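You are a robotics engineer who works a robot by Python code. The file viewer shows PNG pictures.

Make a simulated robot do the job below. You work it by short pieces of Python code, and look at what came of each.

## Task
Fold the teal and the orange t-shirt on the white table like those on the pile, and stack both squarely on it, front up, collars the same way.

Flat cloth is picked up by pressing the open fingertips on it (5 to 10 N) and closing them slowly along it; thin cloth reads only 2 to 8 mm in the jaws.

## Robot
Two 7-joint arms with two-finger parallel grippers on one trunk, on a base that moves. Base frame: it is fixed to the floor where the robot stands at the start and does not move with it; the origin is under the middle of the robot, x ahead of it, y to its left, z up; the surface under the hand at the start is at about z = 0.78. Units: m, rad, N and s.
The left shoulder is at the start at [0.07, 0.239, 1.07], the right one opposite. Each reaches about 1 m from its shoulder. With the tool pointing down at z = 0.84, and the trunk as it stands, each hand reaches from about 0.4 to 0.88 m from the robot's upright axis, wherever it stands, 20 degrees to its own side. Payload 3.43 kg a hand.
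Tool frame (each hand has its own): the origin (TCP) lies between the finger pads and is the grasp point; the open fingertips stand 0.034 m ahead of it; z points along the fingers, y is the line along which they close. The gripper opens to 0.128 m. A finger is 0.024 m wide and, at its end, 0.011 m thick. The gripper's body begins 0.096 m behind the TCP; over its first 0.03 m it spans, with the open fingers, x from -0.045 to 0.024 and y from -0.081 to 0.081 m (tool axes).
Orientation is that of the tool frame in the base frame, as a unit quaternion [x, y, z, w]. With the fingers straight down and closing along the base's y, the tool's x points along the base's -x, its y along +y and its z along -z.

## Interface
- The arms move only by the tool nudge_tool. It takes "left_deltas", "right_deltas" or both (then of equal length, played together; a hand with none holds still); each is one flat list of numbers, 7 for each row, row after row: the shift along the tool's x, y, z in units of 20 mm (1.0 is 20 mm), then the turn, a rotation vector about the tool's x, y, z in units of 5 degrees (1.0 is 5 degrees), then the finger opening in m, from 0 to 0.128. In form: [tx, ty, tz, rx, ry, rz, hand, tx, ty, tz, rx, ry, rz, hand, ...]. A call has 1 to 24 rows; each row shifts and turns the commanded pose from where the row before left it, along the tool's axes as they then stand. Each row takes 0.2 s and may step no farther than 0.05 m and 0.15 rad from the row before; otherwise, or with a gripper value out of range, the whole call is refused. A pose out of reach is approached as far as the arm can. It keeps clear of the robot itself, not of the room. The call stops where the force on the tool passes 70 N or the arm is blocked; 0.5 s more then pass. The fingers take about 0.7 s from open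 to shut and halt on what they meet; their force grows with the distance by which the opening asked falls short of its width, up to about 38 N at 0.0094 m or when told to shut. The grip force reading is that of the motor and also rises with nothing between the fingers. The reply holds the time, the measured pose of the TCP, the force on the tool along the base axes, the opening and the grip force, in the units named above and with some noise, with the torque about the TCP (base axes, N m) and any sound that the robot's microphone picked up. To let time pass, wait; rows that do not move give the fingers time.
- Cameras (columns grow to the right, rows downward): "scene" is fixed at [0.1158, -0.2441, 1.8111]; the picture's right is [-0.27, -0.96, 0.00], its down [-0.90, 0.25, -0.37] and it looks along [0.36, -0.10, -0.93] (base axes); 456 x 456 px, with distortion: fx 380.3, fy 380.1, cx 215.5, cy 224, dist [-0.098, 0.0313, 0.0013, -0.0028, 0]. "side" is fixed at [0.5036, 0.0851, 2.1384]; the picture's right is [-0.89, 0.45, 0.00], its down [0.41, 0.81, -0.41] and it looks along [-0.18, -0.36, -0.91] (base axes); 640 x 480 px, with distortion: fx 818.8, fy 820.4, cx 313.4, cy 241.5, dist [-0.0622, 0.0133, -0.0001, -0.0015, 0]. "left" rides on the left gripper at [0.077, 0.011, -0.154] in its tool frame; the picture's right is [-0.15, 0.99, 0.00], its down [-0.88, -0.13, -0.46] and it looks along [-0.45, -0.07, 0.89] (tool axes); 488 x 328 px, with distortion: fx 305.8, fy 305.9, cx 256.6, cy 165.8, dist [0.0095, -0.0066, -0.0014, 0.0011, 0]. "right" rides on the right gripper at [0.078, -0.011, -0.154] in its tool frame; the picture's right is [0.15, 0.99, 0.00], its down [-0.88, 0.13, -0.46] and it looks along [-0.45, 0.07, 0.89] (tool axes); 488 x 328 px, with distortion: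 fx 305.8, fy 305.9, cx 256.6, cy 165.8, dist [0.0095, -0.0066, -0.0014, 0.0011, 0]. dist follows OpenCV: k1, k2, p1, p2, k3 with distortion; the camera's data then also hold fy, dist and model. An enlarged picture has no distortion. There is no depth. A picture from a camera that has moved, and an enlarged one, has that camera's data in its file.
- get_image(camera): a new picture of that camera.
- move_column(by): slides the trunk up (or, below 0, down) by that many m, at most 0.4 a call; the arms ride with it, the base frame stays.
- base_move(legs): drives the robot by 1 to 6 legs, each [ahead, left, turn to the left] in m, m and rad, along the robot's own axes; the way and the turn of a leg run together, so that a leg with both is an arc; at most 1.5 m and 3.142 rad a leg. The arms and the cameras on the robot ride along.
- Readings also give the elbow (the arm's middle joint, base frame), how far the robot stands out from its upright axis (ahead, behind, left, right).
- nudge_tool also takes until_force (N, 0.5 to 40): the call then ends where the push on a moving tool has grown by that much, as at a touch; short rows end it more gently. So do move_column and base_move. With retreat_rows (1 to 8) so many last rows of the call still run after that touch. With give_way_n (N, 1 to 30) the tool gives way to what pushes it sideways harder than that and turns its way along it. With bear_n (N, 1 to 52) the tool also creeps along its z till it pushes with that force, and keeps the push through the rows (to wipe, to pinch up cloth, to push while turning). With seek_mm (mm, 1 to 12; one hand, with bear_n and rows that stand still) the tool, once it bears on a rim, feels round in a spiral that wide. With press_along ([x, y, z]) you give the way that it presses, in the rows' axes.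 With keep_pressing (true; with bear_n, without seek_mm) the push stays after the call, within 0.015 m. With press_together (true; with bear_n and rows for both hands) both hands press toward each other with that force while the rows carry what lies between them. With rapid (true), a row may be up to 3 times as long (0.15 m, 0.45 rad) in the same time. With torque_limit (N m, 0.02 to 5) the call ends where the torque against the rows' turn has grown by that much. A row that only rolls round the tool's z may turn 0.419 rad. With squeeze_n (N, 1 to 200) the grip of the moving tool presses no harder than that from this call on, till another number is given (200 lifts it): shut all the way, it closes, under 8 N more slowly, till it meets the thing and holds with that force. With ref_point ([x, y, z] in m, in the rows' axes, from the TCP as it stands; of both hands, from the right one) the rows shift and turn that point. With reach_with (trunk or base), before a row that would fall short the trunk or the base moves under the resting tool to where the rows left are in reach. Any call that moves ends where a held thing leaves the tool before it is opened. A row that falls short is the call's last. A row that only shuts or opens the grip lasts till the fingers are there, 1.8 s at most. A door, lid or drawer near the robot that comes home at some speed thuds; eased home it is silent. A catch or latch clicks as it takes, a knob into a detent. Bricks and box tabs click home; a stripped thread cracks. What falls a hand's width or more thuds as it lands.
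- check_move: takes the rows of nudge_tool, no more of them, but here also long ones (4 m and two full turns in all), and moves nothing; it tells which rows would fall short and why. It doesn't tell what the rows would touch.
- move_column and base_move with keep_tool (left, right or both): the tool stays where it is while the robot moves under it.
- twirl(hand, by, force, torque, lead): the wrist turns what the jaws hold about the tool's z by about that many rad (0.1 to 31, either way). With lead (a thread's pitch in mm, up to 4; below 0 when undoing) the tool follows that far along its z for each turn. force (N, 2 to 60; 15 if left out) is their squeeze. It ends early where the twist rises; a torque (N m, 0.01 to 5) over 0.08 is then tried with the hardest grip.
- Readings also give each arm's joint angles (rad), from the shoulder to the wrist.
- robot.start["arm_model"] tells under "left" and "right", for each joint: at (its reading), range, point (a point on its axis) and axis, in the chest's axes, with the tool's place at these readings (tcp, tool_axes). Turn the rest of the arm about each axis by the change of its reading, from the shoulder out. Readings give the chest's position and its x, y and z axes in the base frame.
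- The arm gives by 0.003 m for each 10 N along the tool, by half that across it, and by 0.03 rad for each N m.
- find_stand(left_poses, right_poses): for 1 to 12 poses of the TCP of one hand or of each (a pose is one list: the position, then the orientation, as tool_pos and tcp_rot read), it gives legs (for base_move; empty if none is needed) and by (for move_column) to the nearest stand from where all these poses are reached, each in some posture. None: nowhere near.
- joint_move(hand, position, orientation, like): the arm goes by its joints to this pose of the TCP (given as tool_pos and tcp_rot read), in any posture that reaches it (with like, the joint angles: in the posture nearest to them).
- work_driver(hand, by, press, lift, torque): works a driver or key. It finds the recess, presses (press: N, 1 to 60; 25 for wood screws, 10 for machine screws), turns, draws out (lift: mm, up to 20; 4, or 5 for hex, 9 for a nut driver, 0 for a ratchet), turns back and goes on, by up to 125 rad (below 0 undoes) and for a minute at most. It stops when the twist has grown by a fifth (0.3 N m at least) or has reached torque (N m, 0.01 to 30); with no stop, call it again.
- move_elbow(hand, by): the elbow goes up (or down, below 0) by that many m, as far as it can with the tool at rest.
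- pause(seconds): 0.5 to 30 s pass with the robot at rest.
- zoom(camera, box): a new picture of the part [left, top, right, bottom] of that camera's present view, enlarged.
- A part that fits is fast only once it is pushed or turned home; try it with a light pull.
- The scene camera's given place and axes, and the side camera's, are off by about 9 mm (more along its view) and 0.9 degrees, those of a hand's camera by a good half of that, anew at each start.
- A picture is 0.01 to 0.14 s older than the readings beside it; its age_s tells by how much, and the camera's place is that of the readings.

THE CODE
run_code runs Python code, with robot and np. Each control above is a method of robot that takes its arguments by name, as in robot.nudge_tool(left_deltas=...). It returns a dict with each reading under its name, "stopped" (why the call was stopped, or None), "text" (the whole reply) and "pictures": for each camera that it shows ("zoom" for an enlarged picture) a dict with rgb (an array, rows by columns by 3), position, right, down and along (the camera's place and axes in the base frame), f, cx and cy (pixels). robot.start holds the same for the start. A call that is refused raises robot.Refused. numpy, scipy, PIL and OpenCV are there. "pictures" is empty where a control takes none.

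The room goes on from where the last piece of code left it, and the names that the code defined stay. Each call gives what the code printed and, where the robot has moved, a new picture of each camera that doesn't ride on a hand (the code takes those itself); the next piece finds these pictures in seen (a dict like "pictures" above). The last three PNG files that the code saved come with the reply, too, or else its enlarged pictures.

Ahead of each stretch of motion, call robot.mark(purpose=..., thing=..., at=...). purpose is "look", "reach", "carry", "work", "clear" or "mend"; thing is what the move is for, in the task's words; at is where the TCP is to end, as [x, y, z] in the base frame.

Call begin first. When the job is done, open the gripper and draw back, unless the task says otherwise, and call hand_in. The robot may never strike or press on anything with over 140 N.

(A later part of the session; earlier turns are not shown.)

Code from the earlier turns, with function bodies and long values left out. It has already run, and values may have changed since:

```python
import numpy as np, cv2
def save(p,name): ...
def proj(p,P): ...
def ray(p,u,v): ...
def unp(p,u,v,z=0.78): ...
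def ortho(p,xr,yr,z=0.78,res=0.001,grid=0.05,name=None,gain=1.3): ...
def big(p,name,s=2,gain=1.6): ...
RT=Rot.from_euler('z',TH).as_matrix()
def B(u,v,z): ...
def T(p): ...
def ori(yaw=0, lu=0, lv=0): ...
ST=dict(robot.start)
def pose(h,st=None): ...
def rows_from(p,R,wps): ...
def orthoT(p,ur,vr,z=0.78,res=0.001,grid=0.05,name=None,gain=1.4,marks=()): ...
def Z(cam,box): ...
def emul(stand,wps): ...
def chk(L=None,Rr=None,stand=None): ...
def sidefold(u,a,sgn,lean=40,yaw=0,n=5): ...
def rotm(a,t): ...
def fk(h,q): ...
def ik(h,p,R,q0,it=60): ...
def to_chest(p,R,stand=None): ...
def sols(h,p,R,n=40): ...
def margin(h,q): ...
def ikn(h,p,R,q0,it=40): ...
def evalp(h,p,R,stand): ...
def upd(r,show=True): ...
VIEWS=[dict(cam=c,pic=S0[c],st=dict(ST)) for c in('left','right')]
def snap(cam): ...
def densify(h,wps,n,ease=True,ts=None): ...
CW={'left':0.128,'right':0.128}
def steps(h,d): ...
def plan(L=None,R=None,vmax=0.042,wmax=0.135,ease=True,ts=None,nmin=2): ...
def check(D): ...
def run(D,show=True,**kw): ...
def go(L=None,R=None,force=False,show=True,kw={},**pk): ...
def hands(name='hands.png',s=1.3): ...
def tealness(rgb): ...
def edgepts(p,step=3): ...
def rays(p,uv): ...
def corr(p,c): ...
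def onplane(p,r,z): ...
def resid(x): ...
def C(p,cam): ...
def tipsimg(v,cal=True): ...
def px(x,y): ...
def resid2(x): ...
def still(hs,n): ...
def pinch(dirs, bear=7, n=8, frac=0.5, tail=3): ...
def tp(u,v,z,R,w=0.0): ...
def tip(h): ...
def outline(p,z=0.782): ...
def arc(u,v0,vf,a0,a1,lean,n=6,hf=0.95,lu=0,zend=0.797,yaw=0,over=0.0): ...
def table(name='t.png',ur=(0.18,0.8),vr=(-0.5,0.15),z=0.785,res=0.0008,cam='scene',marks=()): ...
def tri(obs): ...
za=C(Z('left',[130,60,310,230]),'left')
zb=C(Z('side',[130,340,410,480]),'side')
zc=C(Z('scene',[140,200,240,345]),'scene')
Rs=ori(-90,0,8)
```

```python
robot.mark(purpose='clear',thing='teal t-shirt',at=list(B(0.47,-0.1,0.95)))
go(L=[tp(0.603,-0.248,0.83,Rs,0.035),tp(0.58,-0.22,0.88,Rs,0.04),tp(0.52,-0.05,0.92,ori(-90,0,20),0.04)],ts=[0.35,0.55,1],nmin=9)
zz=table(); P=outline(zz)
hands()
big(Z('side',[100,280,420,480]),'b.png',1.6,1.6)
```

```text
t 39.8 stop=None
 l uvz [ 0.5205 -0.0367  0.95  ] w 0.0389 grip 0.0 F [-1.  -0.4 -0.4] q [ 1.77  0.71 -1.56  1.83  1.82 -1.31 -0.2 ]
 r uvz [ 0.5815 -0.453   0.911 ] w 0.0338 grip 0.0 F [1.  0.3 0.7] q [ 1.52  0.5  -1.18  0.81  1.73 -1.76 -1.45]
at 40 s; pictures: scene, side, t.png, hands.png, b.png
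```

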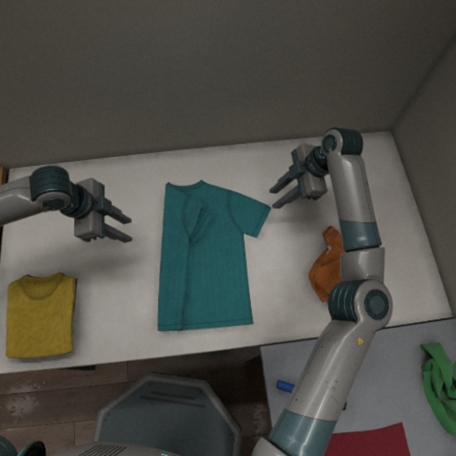

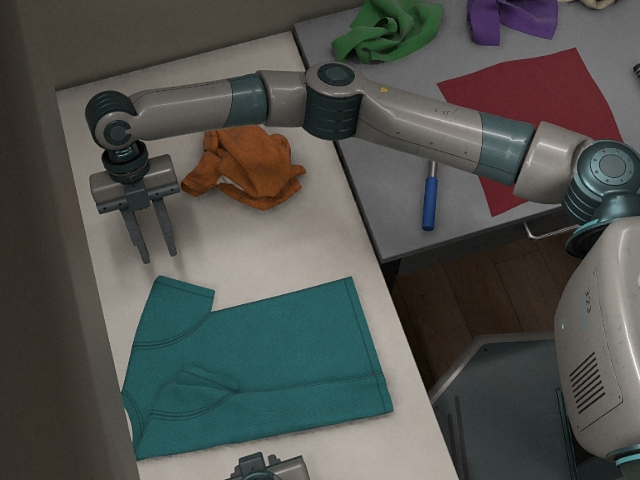

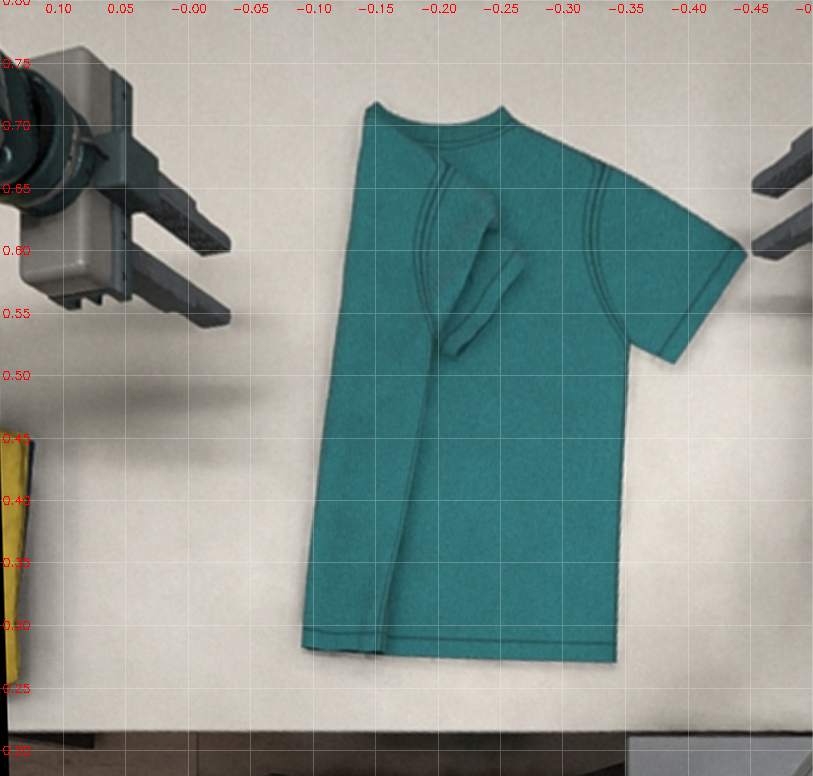

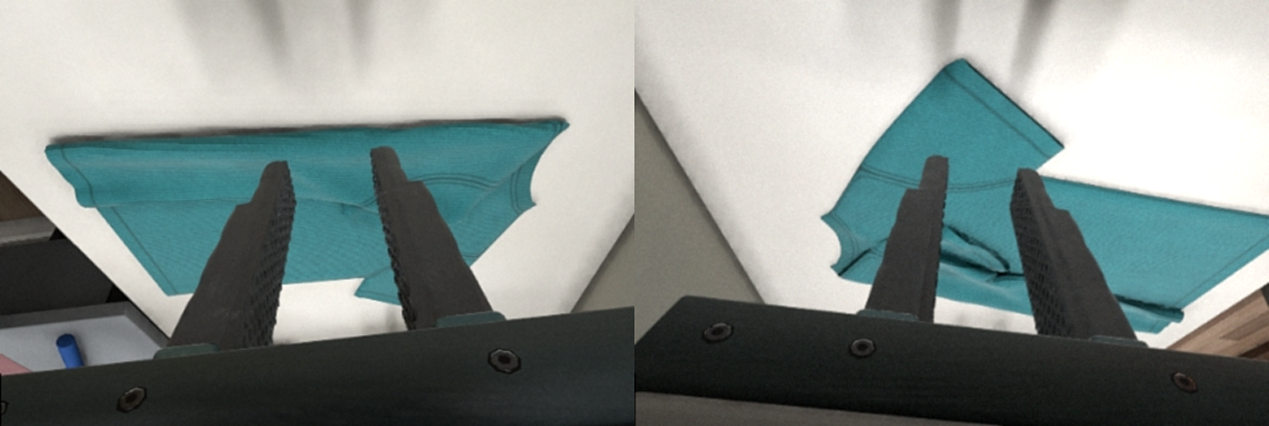

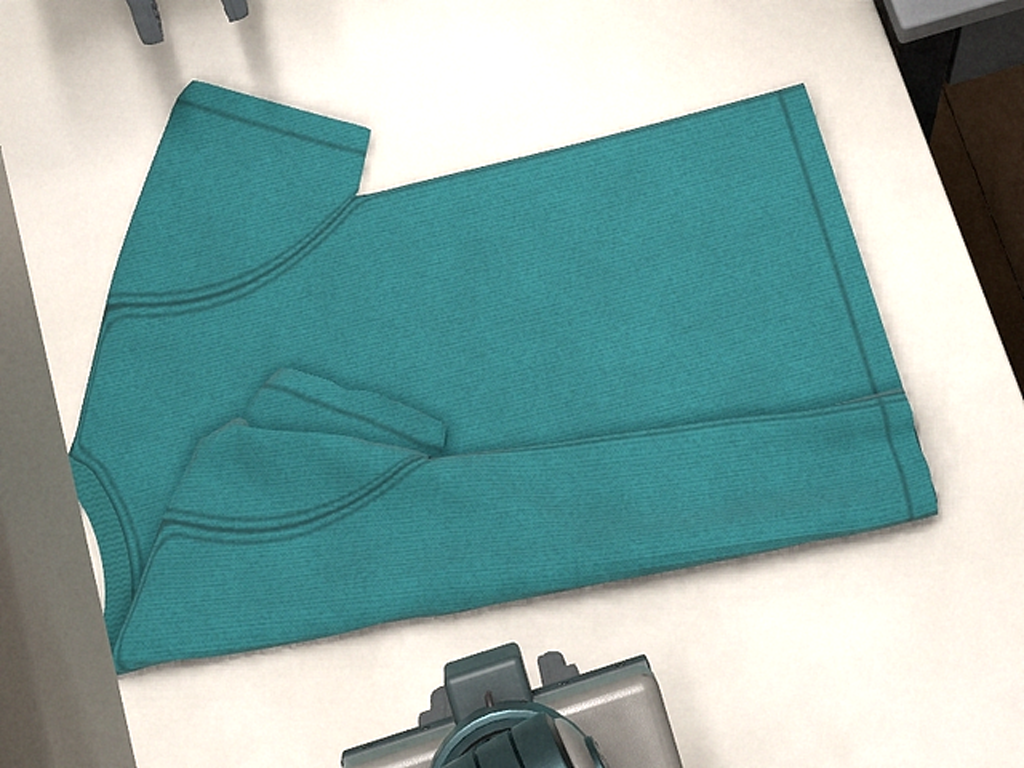

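```python
za=C(Z('right',[190,150,330,240]),'right'); zb=C(Z('side',[150,345,260,425]),'side'); zc=C(Z('scene',[170,185,230,250]),'scene')
big(za,'a.png',2,1.8); big(zb,'b.png',1.5,1.8); big(zc,'c.png',1.8,1.8)
```

```text
at 40 s; pictures: a.png, b.png, c.png
```

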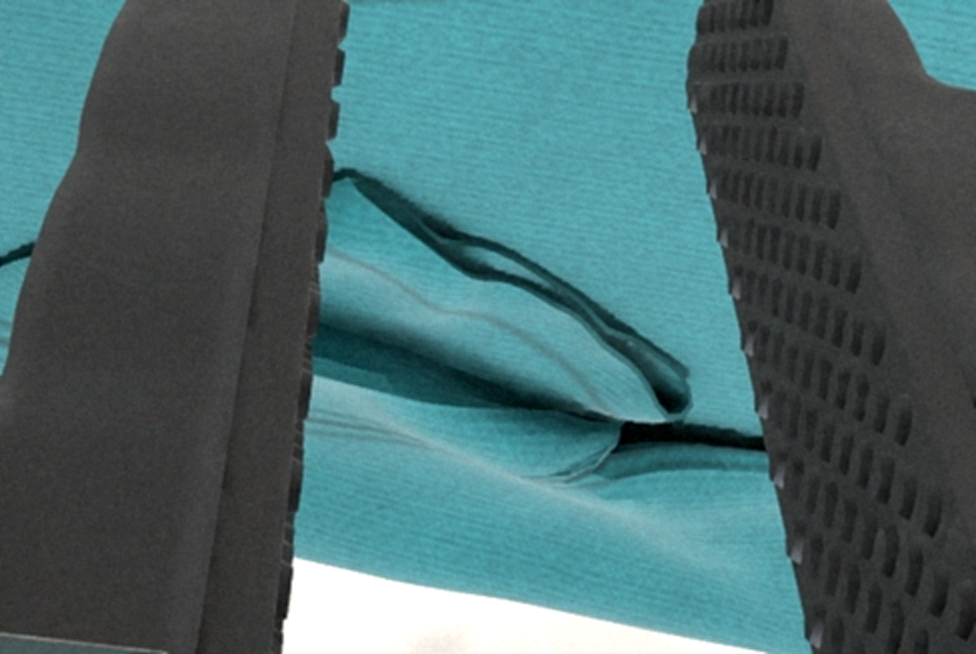

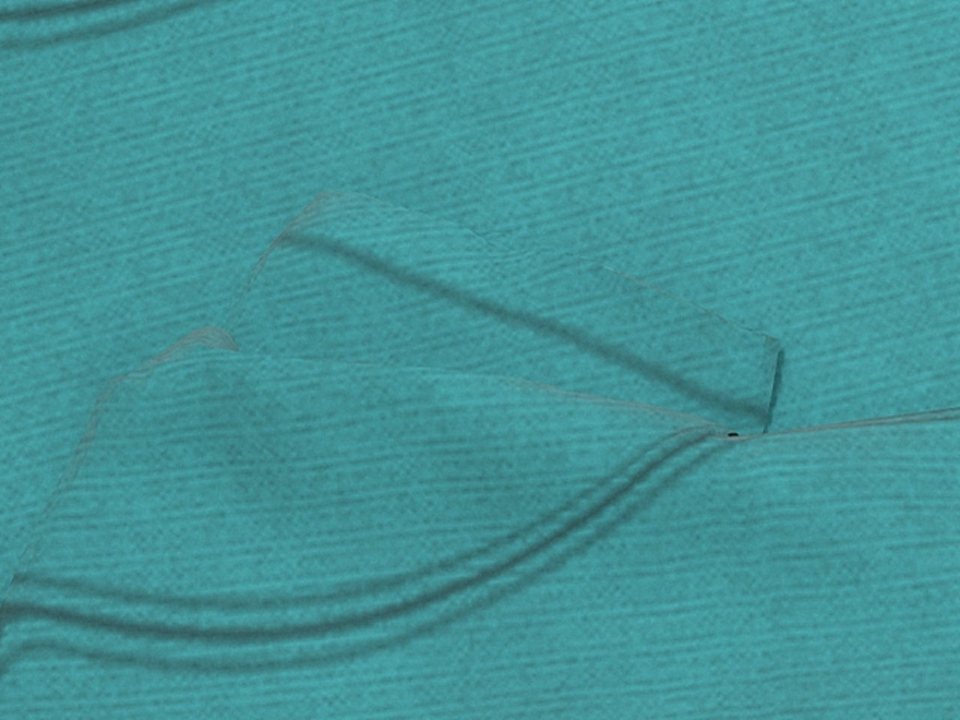

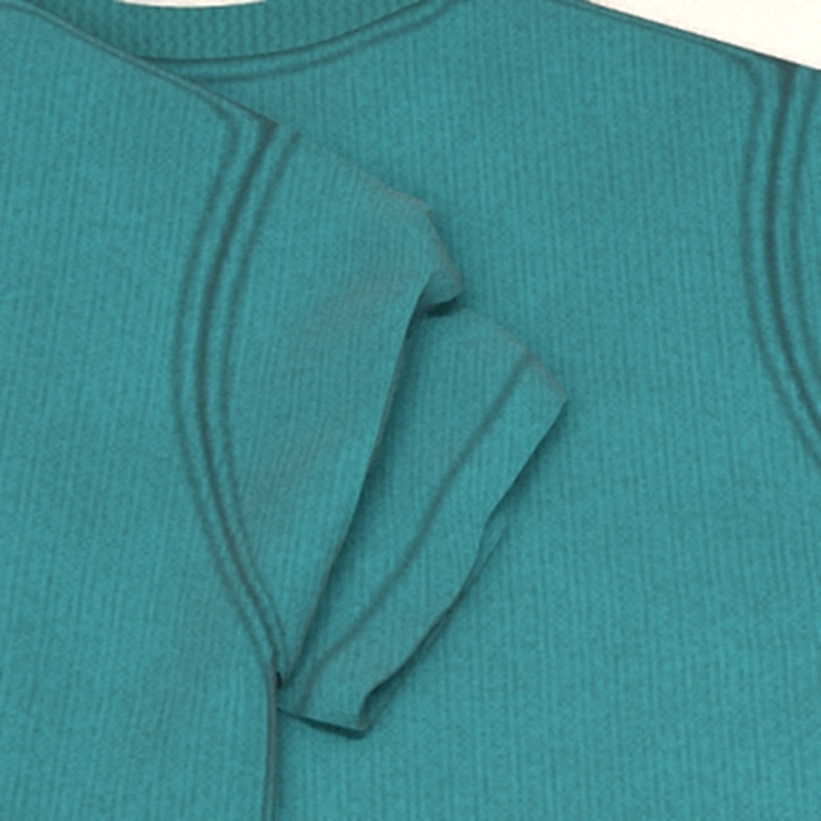

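```python
print('tip',tri([(za,(350/2,177/2)),(zb,(330/1.5,192/1.5)),(zc,(568/1.8,400/1.8))]))
print('mid top layer',tri([(za,(470/2,277/2)),(zb,(497/1.5,257/1.5)),(zc,(486/1.8,523/1.8))]))
print('low corner',tri([(za,(688/2,408/2)),(zb,(780/1.5,345/1.5)),(zc,(362/1.8,730/1.8))]))
print('armpit',tri([(za,(622/2,425/2)),(zb,(730/1.5,436/1.5)),(zc,(278/1.8,676/1.8))]))
print('pleat',tri([(zb,(110/1.5,380/1.5)),(zc,(428/1.8,210/1.8))]),tri([(zb,(212/1.5,328/1.5)),(zc,(462/1.8,297/1.8))]))
print('seam top',tri([(zb,(3/1.5,607/1.5)),(zc,(272/1.8,125/1.8))]))
zs=C(Z('side',[100,280,420,480]),'side'); zr=C(VIEWS[-1]['pic'],'right'); zz=table(name=None)
```

```text
tip (array([ 0.5888, -0.2699,  0.7851]), [0.0005, 0.0011, 0.0013])
mid top layer (array([ 0.5611, -0.247 ,  0.7873]), [0.0023, 0.0013, 0.0026])
low corner (array([ 0.5124, -0.2134,  0.7906]), [0.001, 0.002, 0.0025])
armpit (array([ 0.5258, -0.1982,  0.7892]), [0.0021, 0.001, 0.0014])
pleat (array([ 0.6379, -0.2438,  0.7908]), [0.0003, 0.0003]) (array([ 0.6173, -0.2495,  0.7852]), [0.0002, 0.0002])
seam top (array([ 0.6683, -0.2093,  0.7825]), [0.0003, 0.0003])
at 40 s; pictures: 105_zoom.png, 106_zoom.png
```

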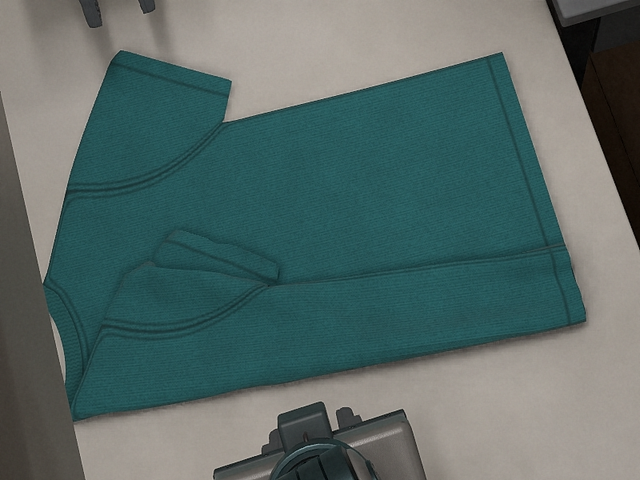

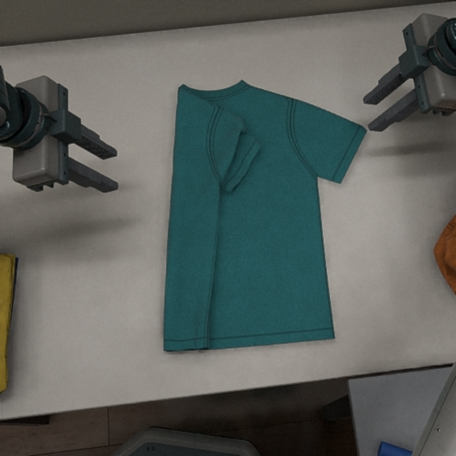

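```python
Rs=ori(-127)
robot.mark(purpose='mend',thing='teal t-shirt: take the left sleeve again',at=list(B(0.579,-0.252,0.821)))
go(L=[tp(0.57,-0.23,0.87,ori(-120),0.034),tp(0.579,-0.252,0.82,Rs,0.034),tp(0.579,-0.252,0.7872,Rs,0.034)],ts=[0.55,0.8,1],nmin=12)
hands()
```

```text
t 42.8 stop=None
 l uvz [ 0.5783 -0.2533  0.8221] w 0.0328 grip 0.0 F [-0.7 -0.9  0.3] q [ 1.62 -0.03 -1.7   0.96  1.69 -1.48 -0.99]
 r uvz [ 0.5812 -0.4537  0.9112] w 0.0338 grip 0.1 F [1.5 0.1 1. ] q [ 1.52  0.5  -1.18  0.82  1.73 -1.76 -1.45]
at 43 s; pictures: scene, side, hands.png
```

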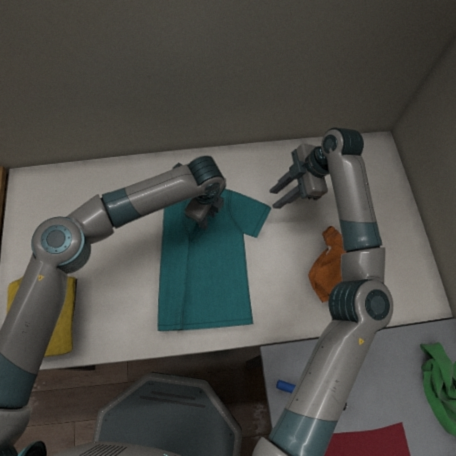

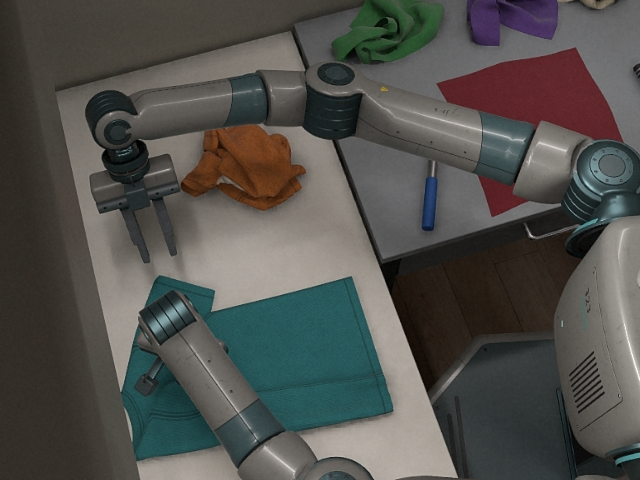

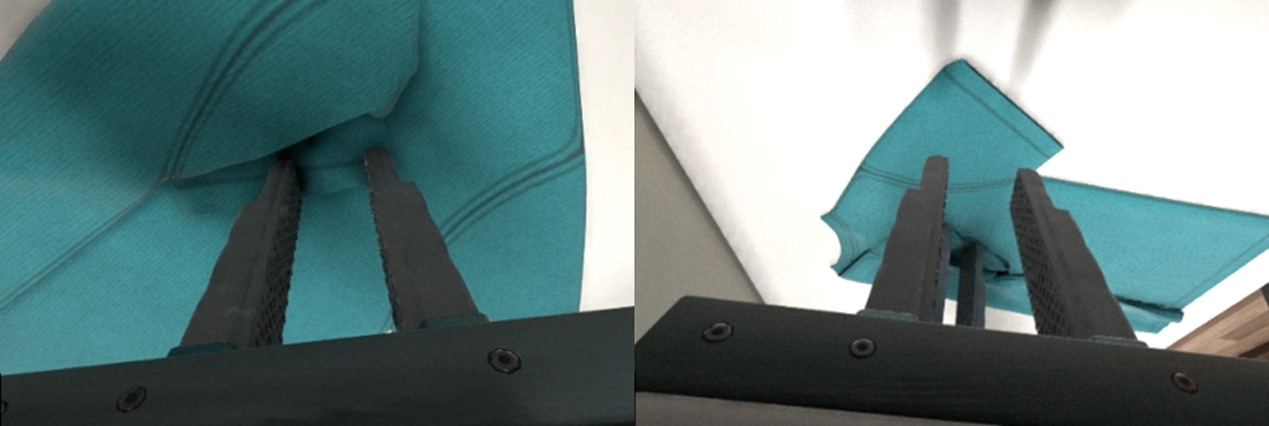

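```python
def close(hs,n=7,dz=0.0,tail=3,shift=None):
    kw={}
    for h in hs:
        w0=ST[h+'_width']; rows=[]; p,R=pose(h)
        for i in range(n+tail):
            sh=R.T@np.array([0,0,dz])/0.02 if i==0 else np.zeros(3)
            if shift is not None and shift.get(h) is not None and i<n-1: sh=sh+R.T@(RT@np.array(shift[h],float))/(n-1)/0.02
            rows+=list(map(float,sh))+[0,0,0,float(CW[h] if i<2 else max(0,w0*(1-(i-1)/(n-1))))]
        kw[h+'_deltas']=rows
    r=upd(robot.nudge_tool(**kw))
    for h in hs: CW[h]=0.0
    return r
close(['left'],dz=-0.0018)
big(Z('right',[190,150,330,240]),'a.png',1.6,1.8)
if ST['left_width']>0.001:
    go(L=[tp(0.582,-0.245,0.83,Rs,0)],vmax=0.012)
    big(Z('right',[170,130,350,250]),'b.png',1.6,1.8)
hands()
```

```text
t 50.4 stop=None
 l uvz [ 0.5787 -0.2537  0.8206] w 0.0036 grip 24.9 F [-0.8  0.1  1. ] q [ 1.62 -0.04 -1.71  0.95  1.68 -1.48 -0.99]
 r uvz [ 0.5812 -0.4537  0.9112] w 0.0338 grip 0.0 F [ 1.1 -0.   0.9] q [ 1.52  0.5  -1.18  0.82  1.73 -1.76 -1.45]
t 51.8 stop=None
 l uvz [ 0.5821 -0.2443  0.8633] w 0.0036 grip 24.3 F [-0.5 -0.4 -0.3] q [ 1.68 -0.01 -1.7   0.97  1.74 -1.52 -1.  ]
 r uvz [ 0.5812 -0.4538  0.911 ] w 0.0338 grip 0.1 F [1.9 0.2 0.4] q [ 1.52  0.5  -1.18  0.82  1.73 -1.76 -1.45]
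at 52 s; pictures: scene, side, a.png, b.png, hands.png
```

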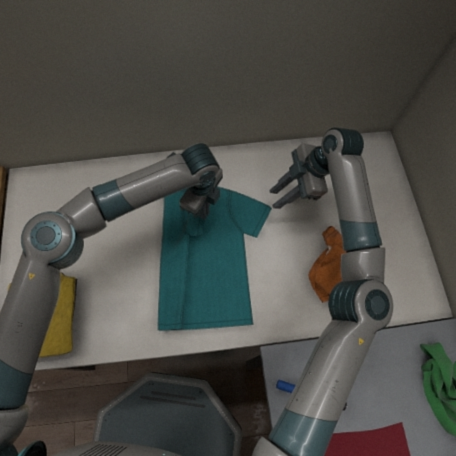

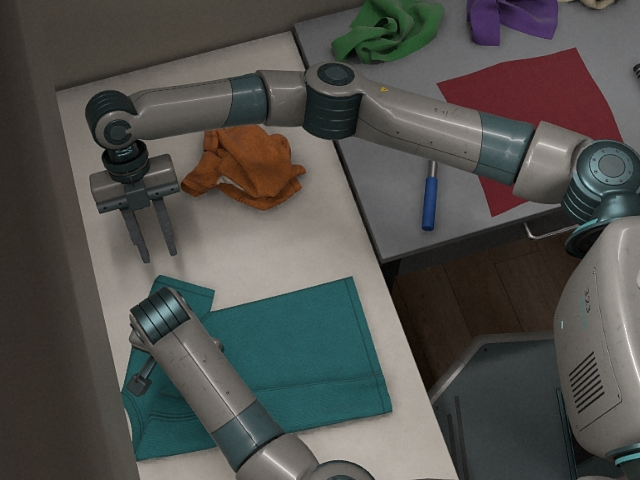

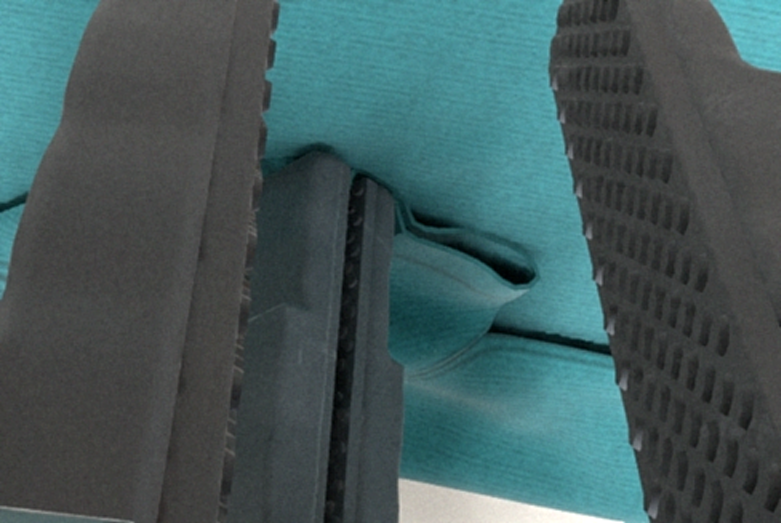

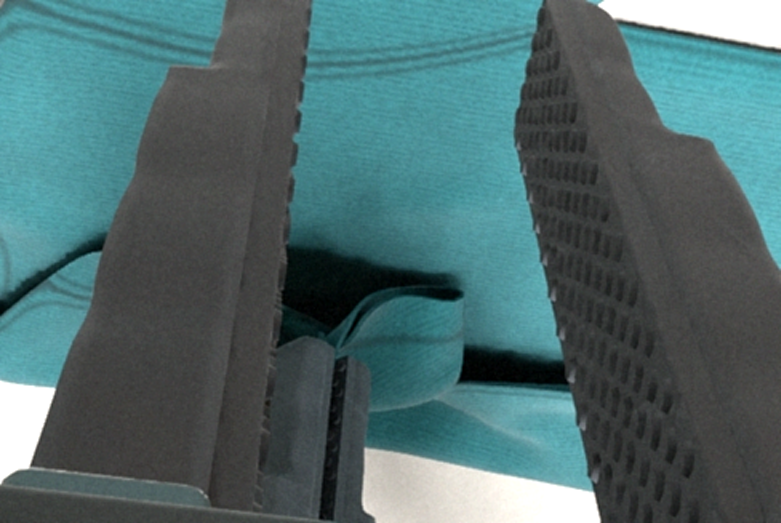

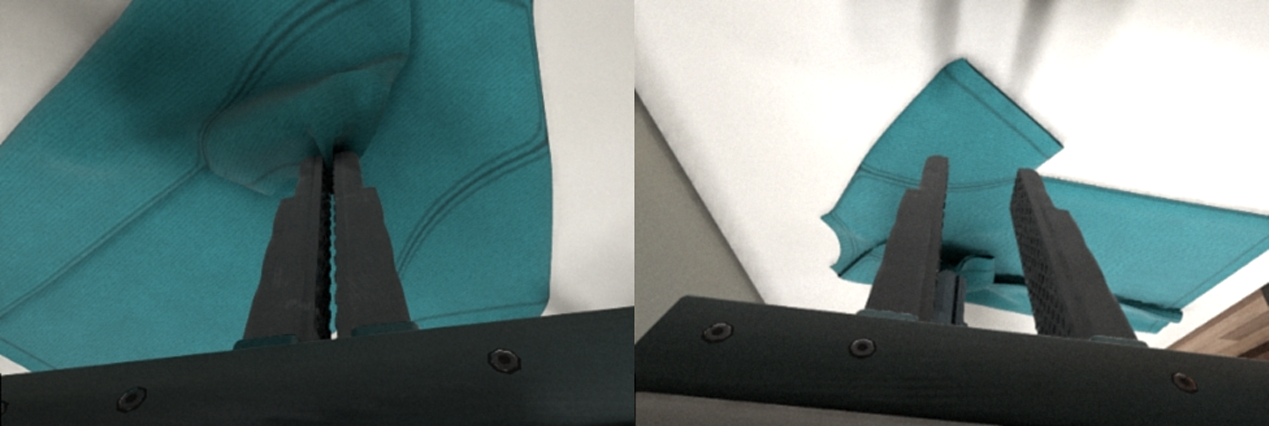

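```python
robot.mark(purpose='mend',thing='teal t-shirt: lay the left fold again',at=list(B(0.598,-0.25,0.83)))
go(L=[tp(0.592,-0.21,0.895,ori(-120),0),tp(0.60,-0.15,0.93,ori(-110),0),tp(0.604,-0.105,0.93,ori(-105),0),tp(0.604,-0.10,0.918,ori(-105),0)],vmax=0.025)
hands(); zz=table()
big(Z('side',[100,280,420,480]),'b.png',1.5,1.6)
```

```text
t 54.9 stop=None
 l uvz [ 0.6027 -0.0999  0.9528] w 0.0036 grip 23.9 F [-0.  -0.6 -0.1] q [ 1.81  0.31 -1.66  1.27  1.79 -1.62 -0.63]
 r uvz [ 0.5812 -0.4533  0.9113] w 0.0338 grip 0.0 F [1.2 0.5 0.4] q [ 1.52  0.5  -1.18  0.82  1.73 -1.76 -1.45]
at 55 s; pictures: scene, side, hands.png, t.png, b.png
```

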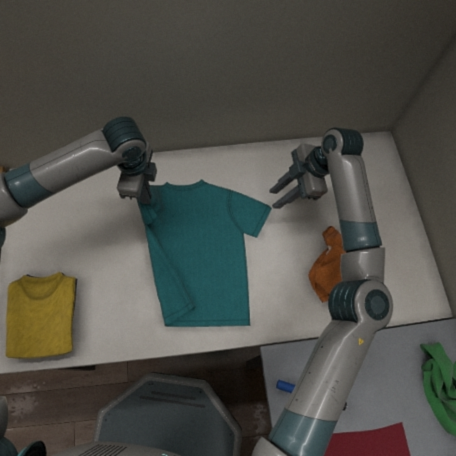

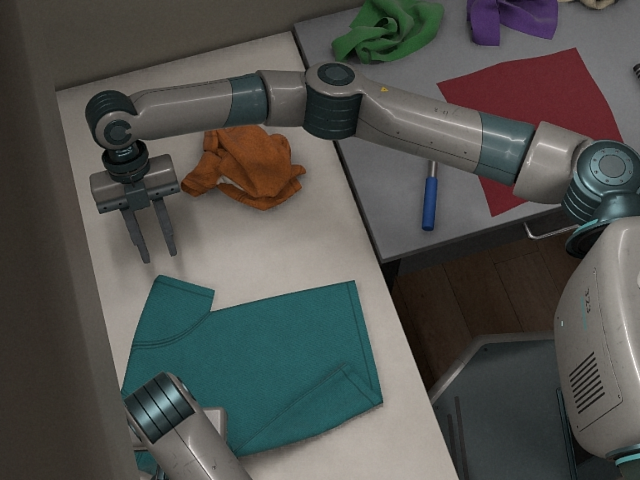

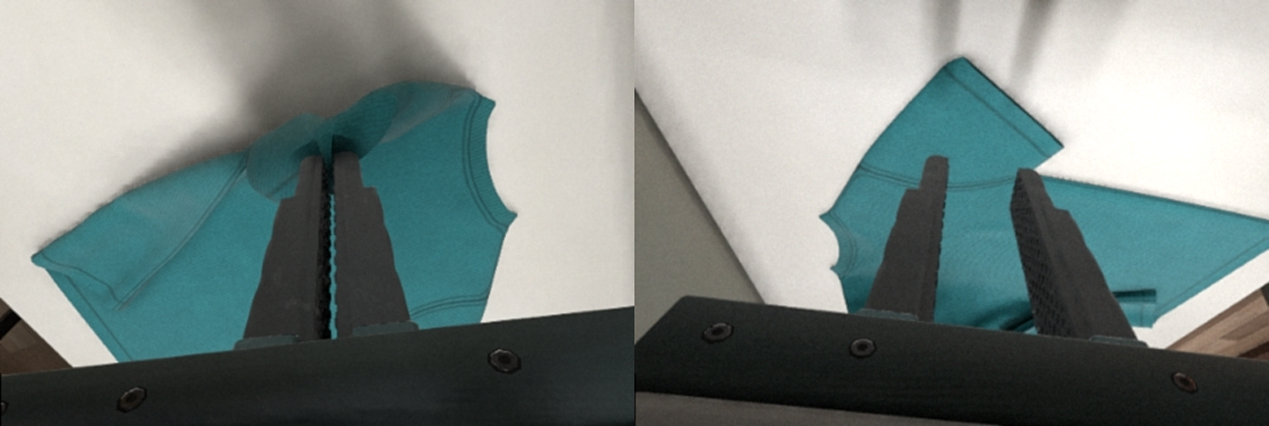

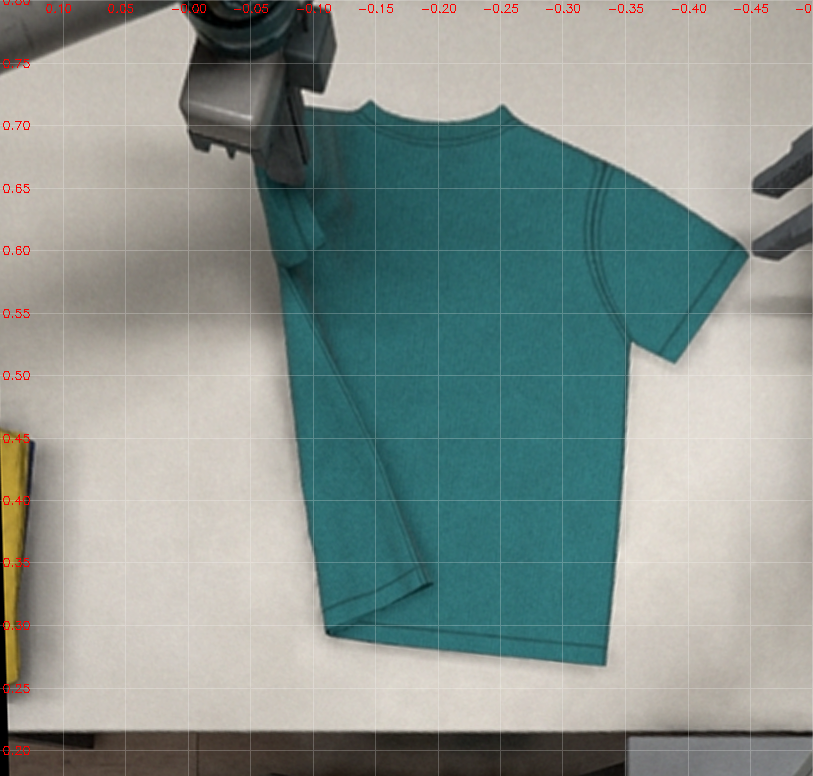

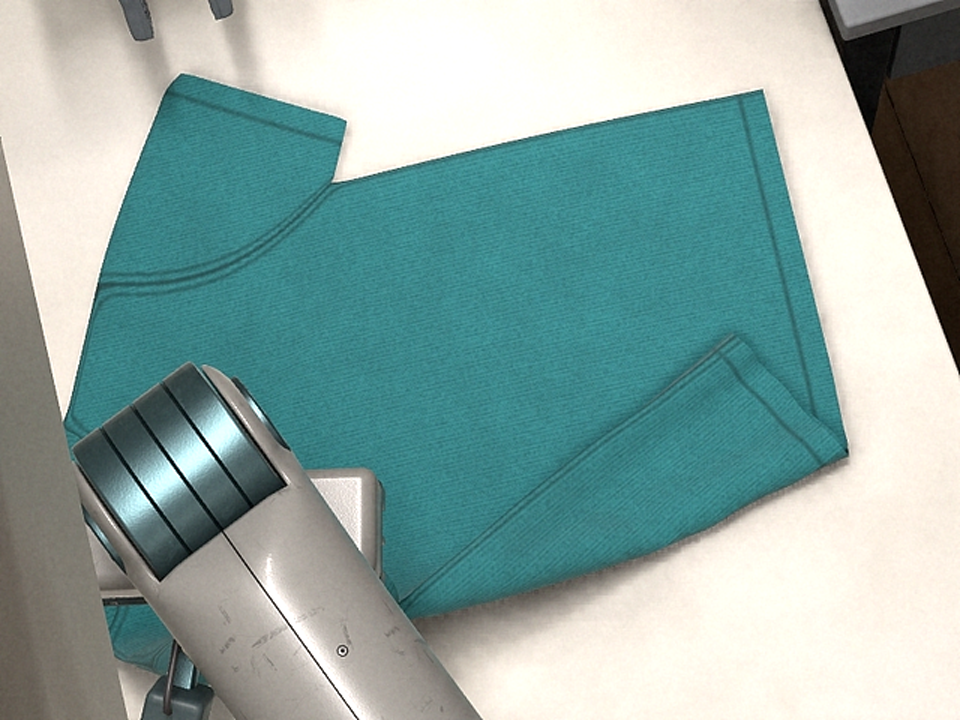

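```python
Rh=ori(114)
robot.mark(purpose='mend',thing='teal t-shirt: take the left hem corner again',at=list(B(0.347,-0.178,0.821)))
go(R=[tp(0.38,-0.22,0.87,ori(110,0,-5),0.034),tp(0.347,-0.178,0.825,Rh,0.034),tp(0.347,-0.178,0.80,Rh,0.034)],ts=[0.65,0.88,1],nmin=12)
pl,pr=hands()
zr=C(Z('right',[170,60,350,200]),'right'); big(zr,'a.png',1.7,1.8)
orthoT(zr,(0.28,0.41),(-0.25,-0.1),z=0.787,res=0.0003,grid=0.02,name='b.png',gain=2,marks=[tip('right')])
```

```text
t 58.2 stop=None
 l uvz [ 0.6029 -0.0994  0.9529] w 0.0036 grip 24.0 F [-0.5 -0.3 -0.2] q [ 1.82  0.31 -1.68  1.27  1.8  -1.61 -0.64]
 r uvz [ 0.3463 -0.1779  0.8336] w 0.0338 grip 0.0 F [-0.1  0.4  0.4] q [ 1.45  0.43 -1.42  2.12  1.52 -1.71 -0.56]
at 58 s; pictures: scene, side, hands.png, a.png, b.png
```

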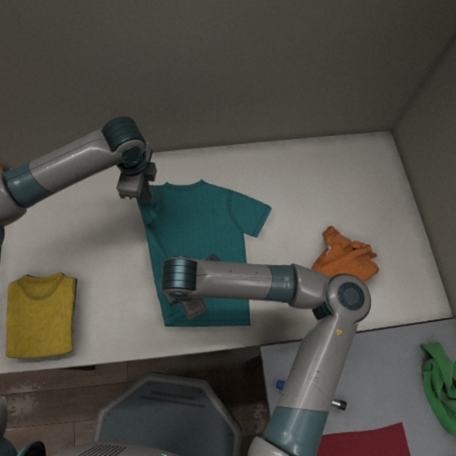

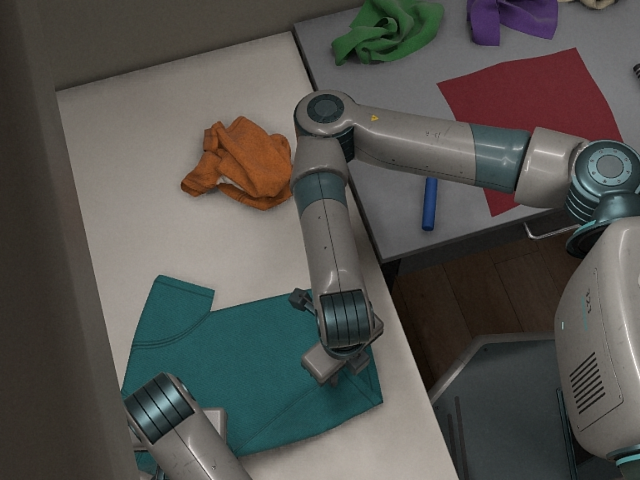

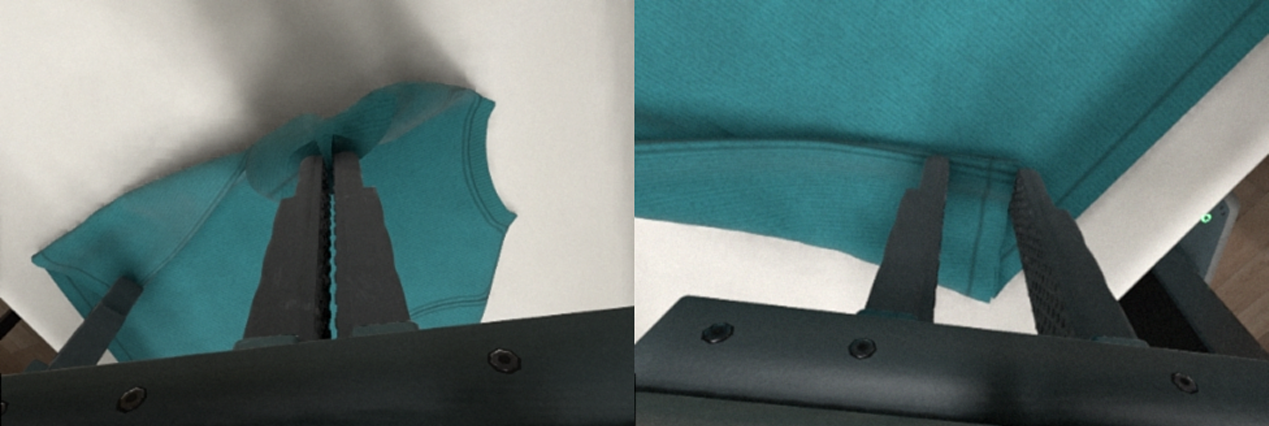

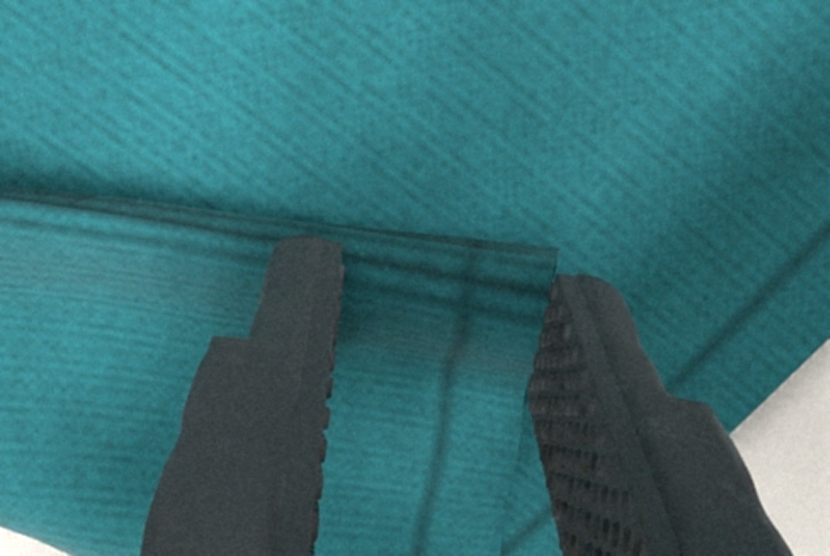

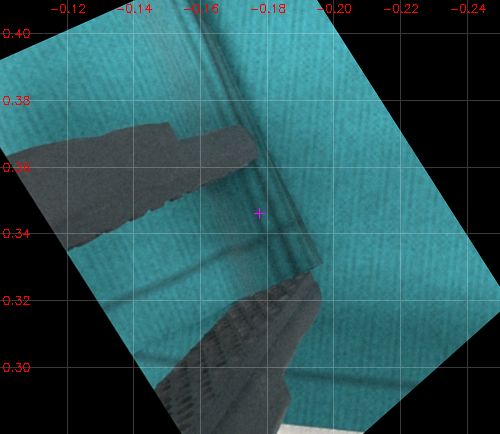

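```python
go(R=[tp(0.351,-0.176,0.7868,Rh,0.034)],vmax=0.006,show=False)
def close(hs,n=4,shift=None):
    # slow close; tiny shifts keep the rows at 0.2 s
    kw={}
    for h in hs:
        w0=ST[h+'_width']; rows=[]; p,R=pose(h)
        for i in range(n):
            sh=np.zeros(3)
            if shift is not None and shift.get(h) is not None: sh=R.T@(RT@np.array(shift[h],float))/n/0.02
            rows+=list(map(float,sh))+[0,0,0,float(max(0,w0*(1-(i+1)/n)))]
        rows+=[0,0,0,0,0,0,0.0]
        kw[h+'_deltas']=rows
    r=upd(robot.nudge_tool(**kw))
    for h in hs: CW[h]=0.0
    return r
close(['right'])
if ST['right_width']>0.001:
    go(R=[tp(0.34,-0.16,0.815,ori(108),0),tp(0.305,-0.10,0.835,ori(93),0)],vmax=0.015)
hands(); zz=table()
```

```text
t 61.6 stop=None
 l uvz [ 0.6029 -0.0994  0.9529] w 0.0036 grip 24.4 F [-0.7 -0.3  0. ] q [ 1.82  0.31 -1.68  1.27  1.8  -1.61 -0.64]
 r uvz [ 0.3507 -0.1764  0.8207] w 0.0022 grip 23.4 F [-0.1 -0.1  1.4] q [ 1.43  0.42 -1.44  2.1   1.49 -1.7  -0.57]
t 63.9 stop=None
 l uvz [ 0.6029 -0.0992  0.9529] w 0.0036 grip 24.0 F [-0.7 -0.1 -0.3] q [ 1.82  0.31 -1.67  1.27  1.8  -1.62 -0.64]
 r uvz [ 0.3051 -0.1011  0.8686] w 0.0022 grip 23.3 F [ 0.9 -0.3  0.2] q [ 1.57  0.25 -1.45  2.17  1.63 -1.67  0.05]
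at 64 s; pictures: scene, side, hands.png, t.png
```

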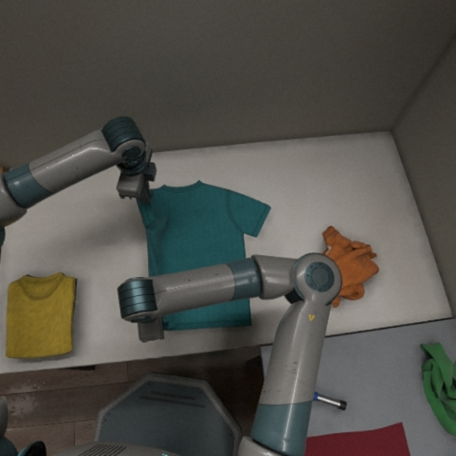

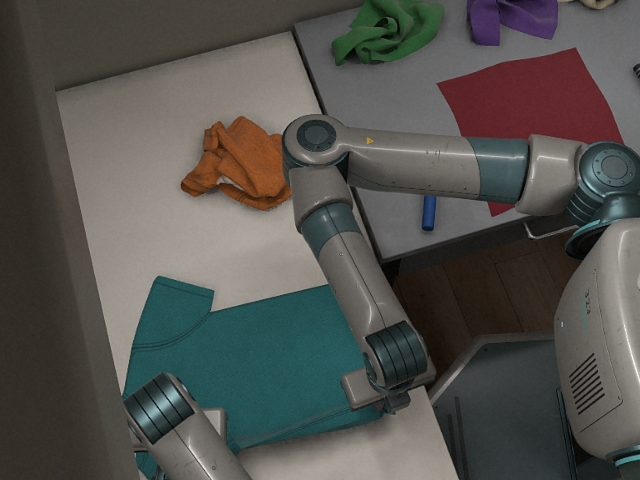

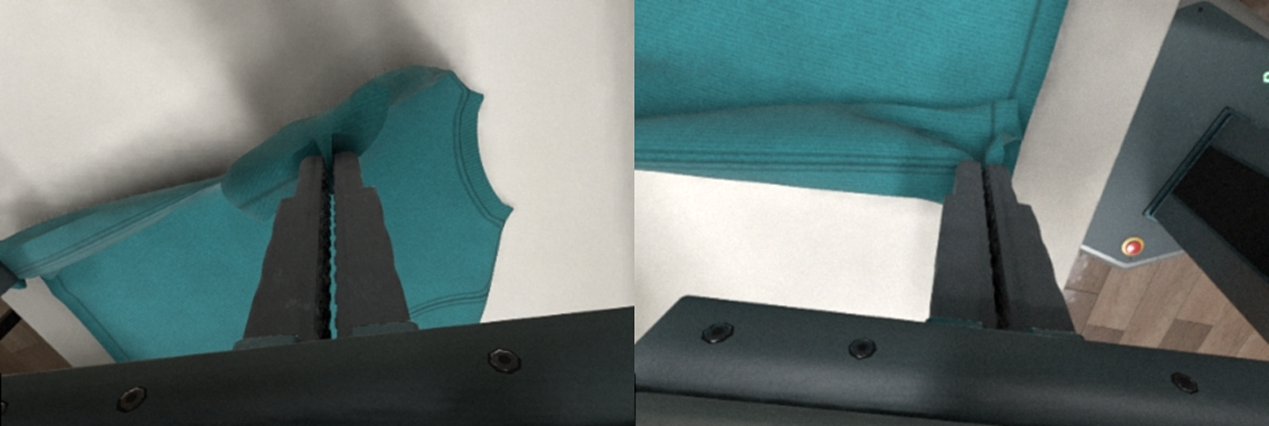

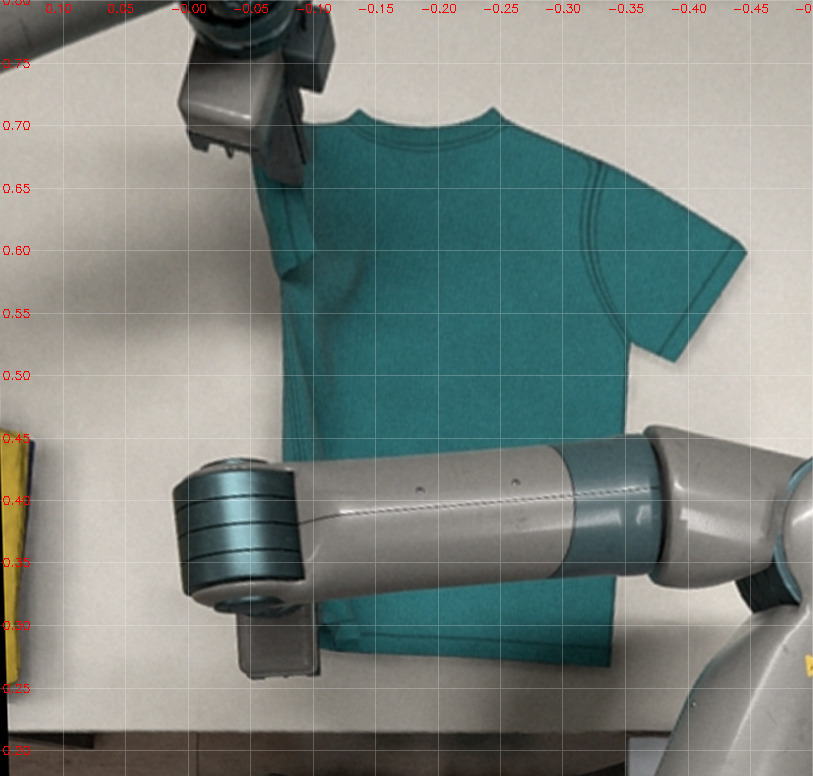

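```python
Lw=[tp(0.600,-0.098,0.919,ori(-105),0),tp(0.599,-0.10,0.917,ori(-105),0),tp(0.598,-0.15,0.902,ori(-110),0),tp(0.598,-0.198,0.865,ori(-117),0),tp(0.598,-0.228,0.82,ori(-122),0)]
Rw=[tp(0.303,-0.075,0.85,ori(92),0),tp(0.302,-0.058,0.842,ori(90),0),tp(0.301,-0.09,0.835,ori(88),0),tp(0.30,-0.118,0.822,ori(87),0),tp(0.30,-0.135,0.806,ori(87),0)]
go(Lw,Rw,ts=[0.17,0.33,0.56,0.78,1],vmax=0.02,nmin=14)
hands(); zz=table()
big(Z('side',[100,280,420,480]),'b.png',1.5,1.6)
```

```text
t 68.3 stop=None
 l uvz [ 0.5981 -0.2281  0.8535] w 0.0036 grip 24.7 F [-0.8 -0.  -0.3] q [ 1.67  0.01 -1.7   0.96  1.72 -1.51 -0.94]
 r uvz [ 0.2998 -0.1351  0.8402] w 0.0022 grip 24.1 F [ 0.7 -0.2 -0.3] q [ 1.52  0.34 -1.49  2.22  1.57 -1.65  0.11]
at 69 s; pictures: scene, side, hands.png, t.png, b.png
```

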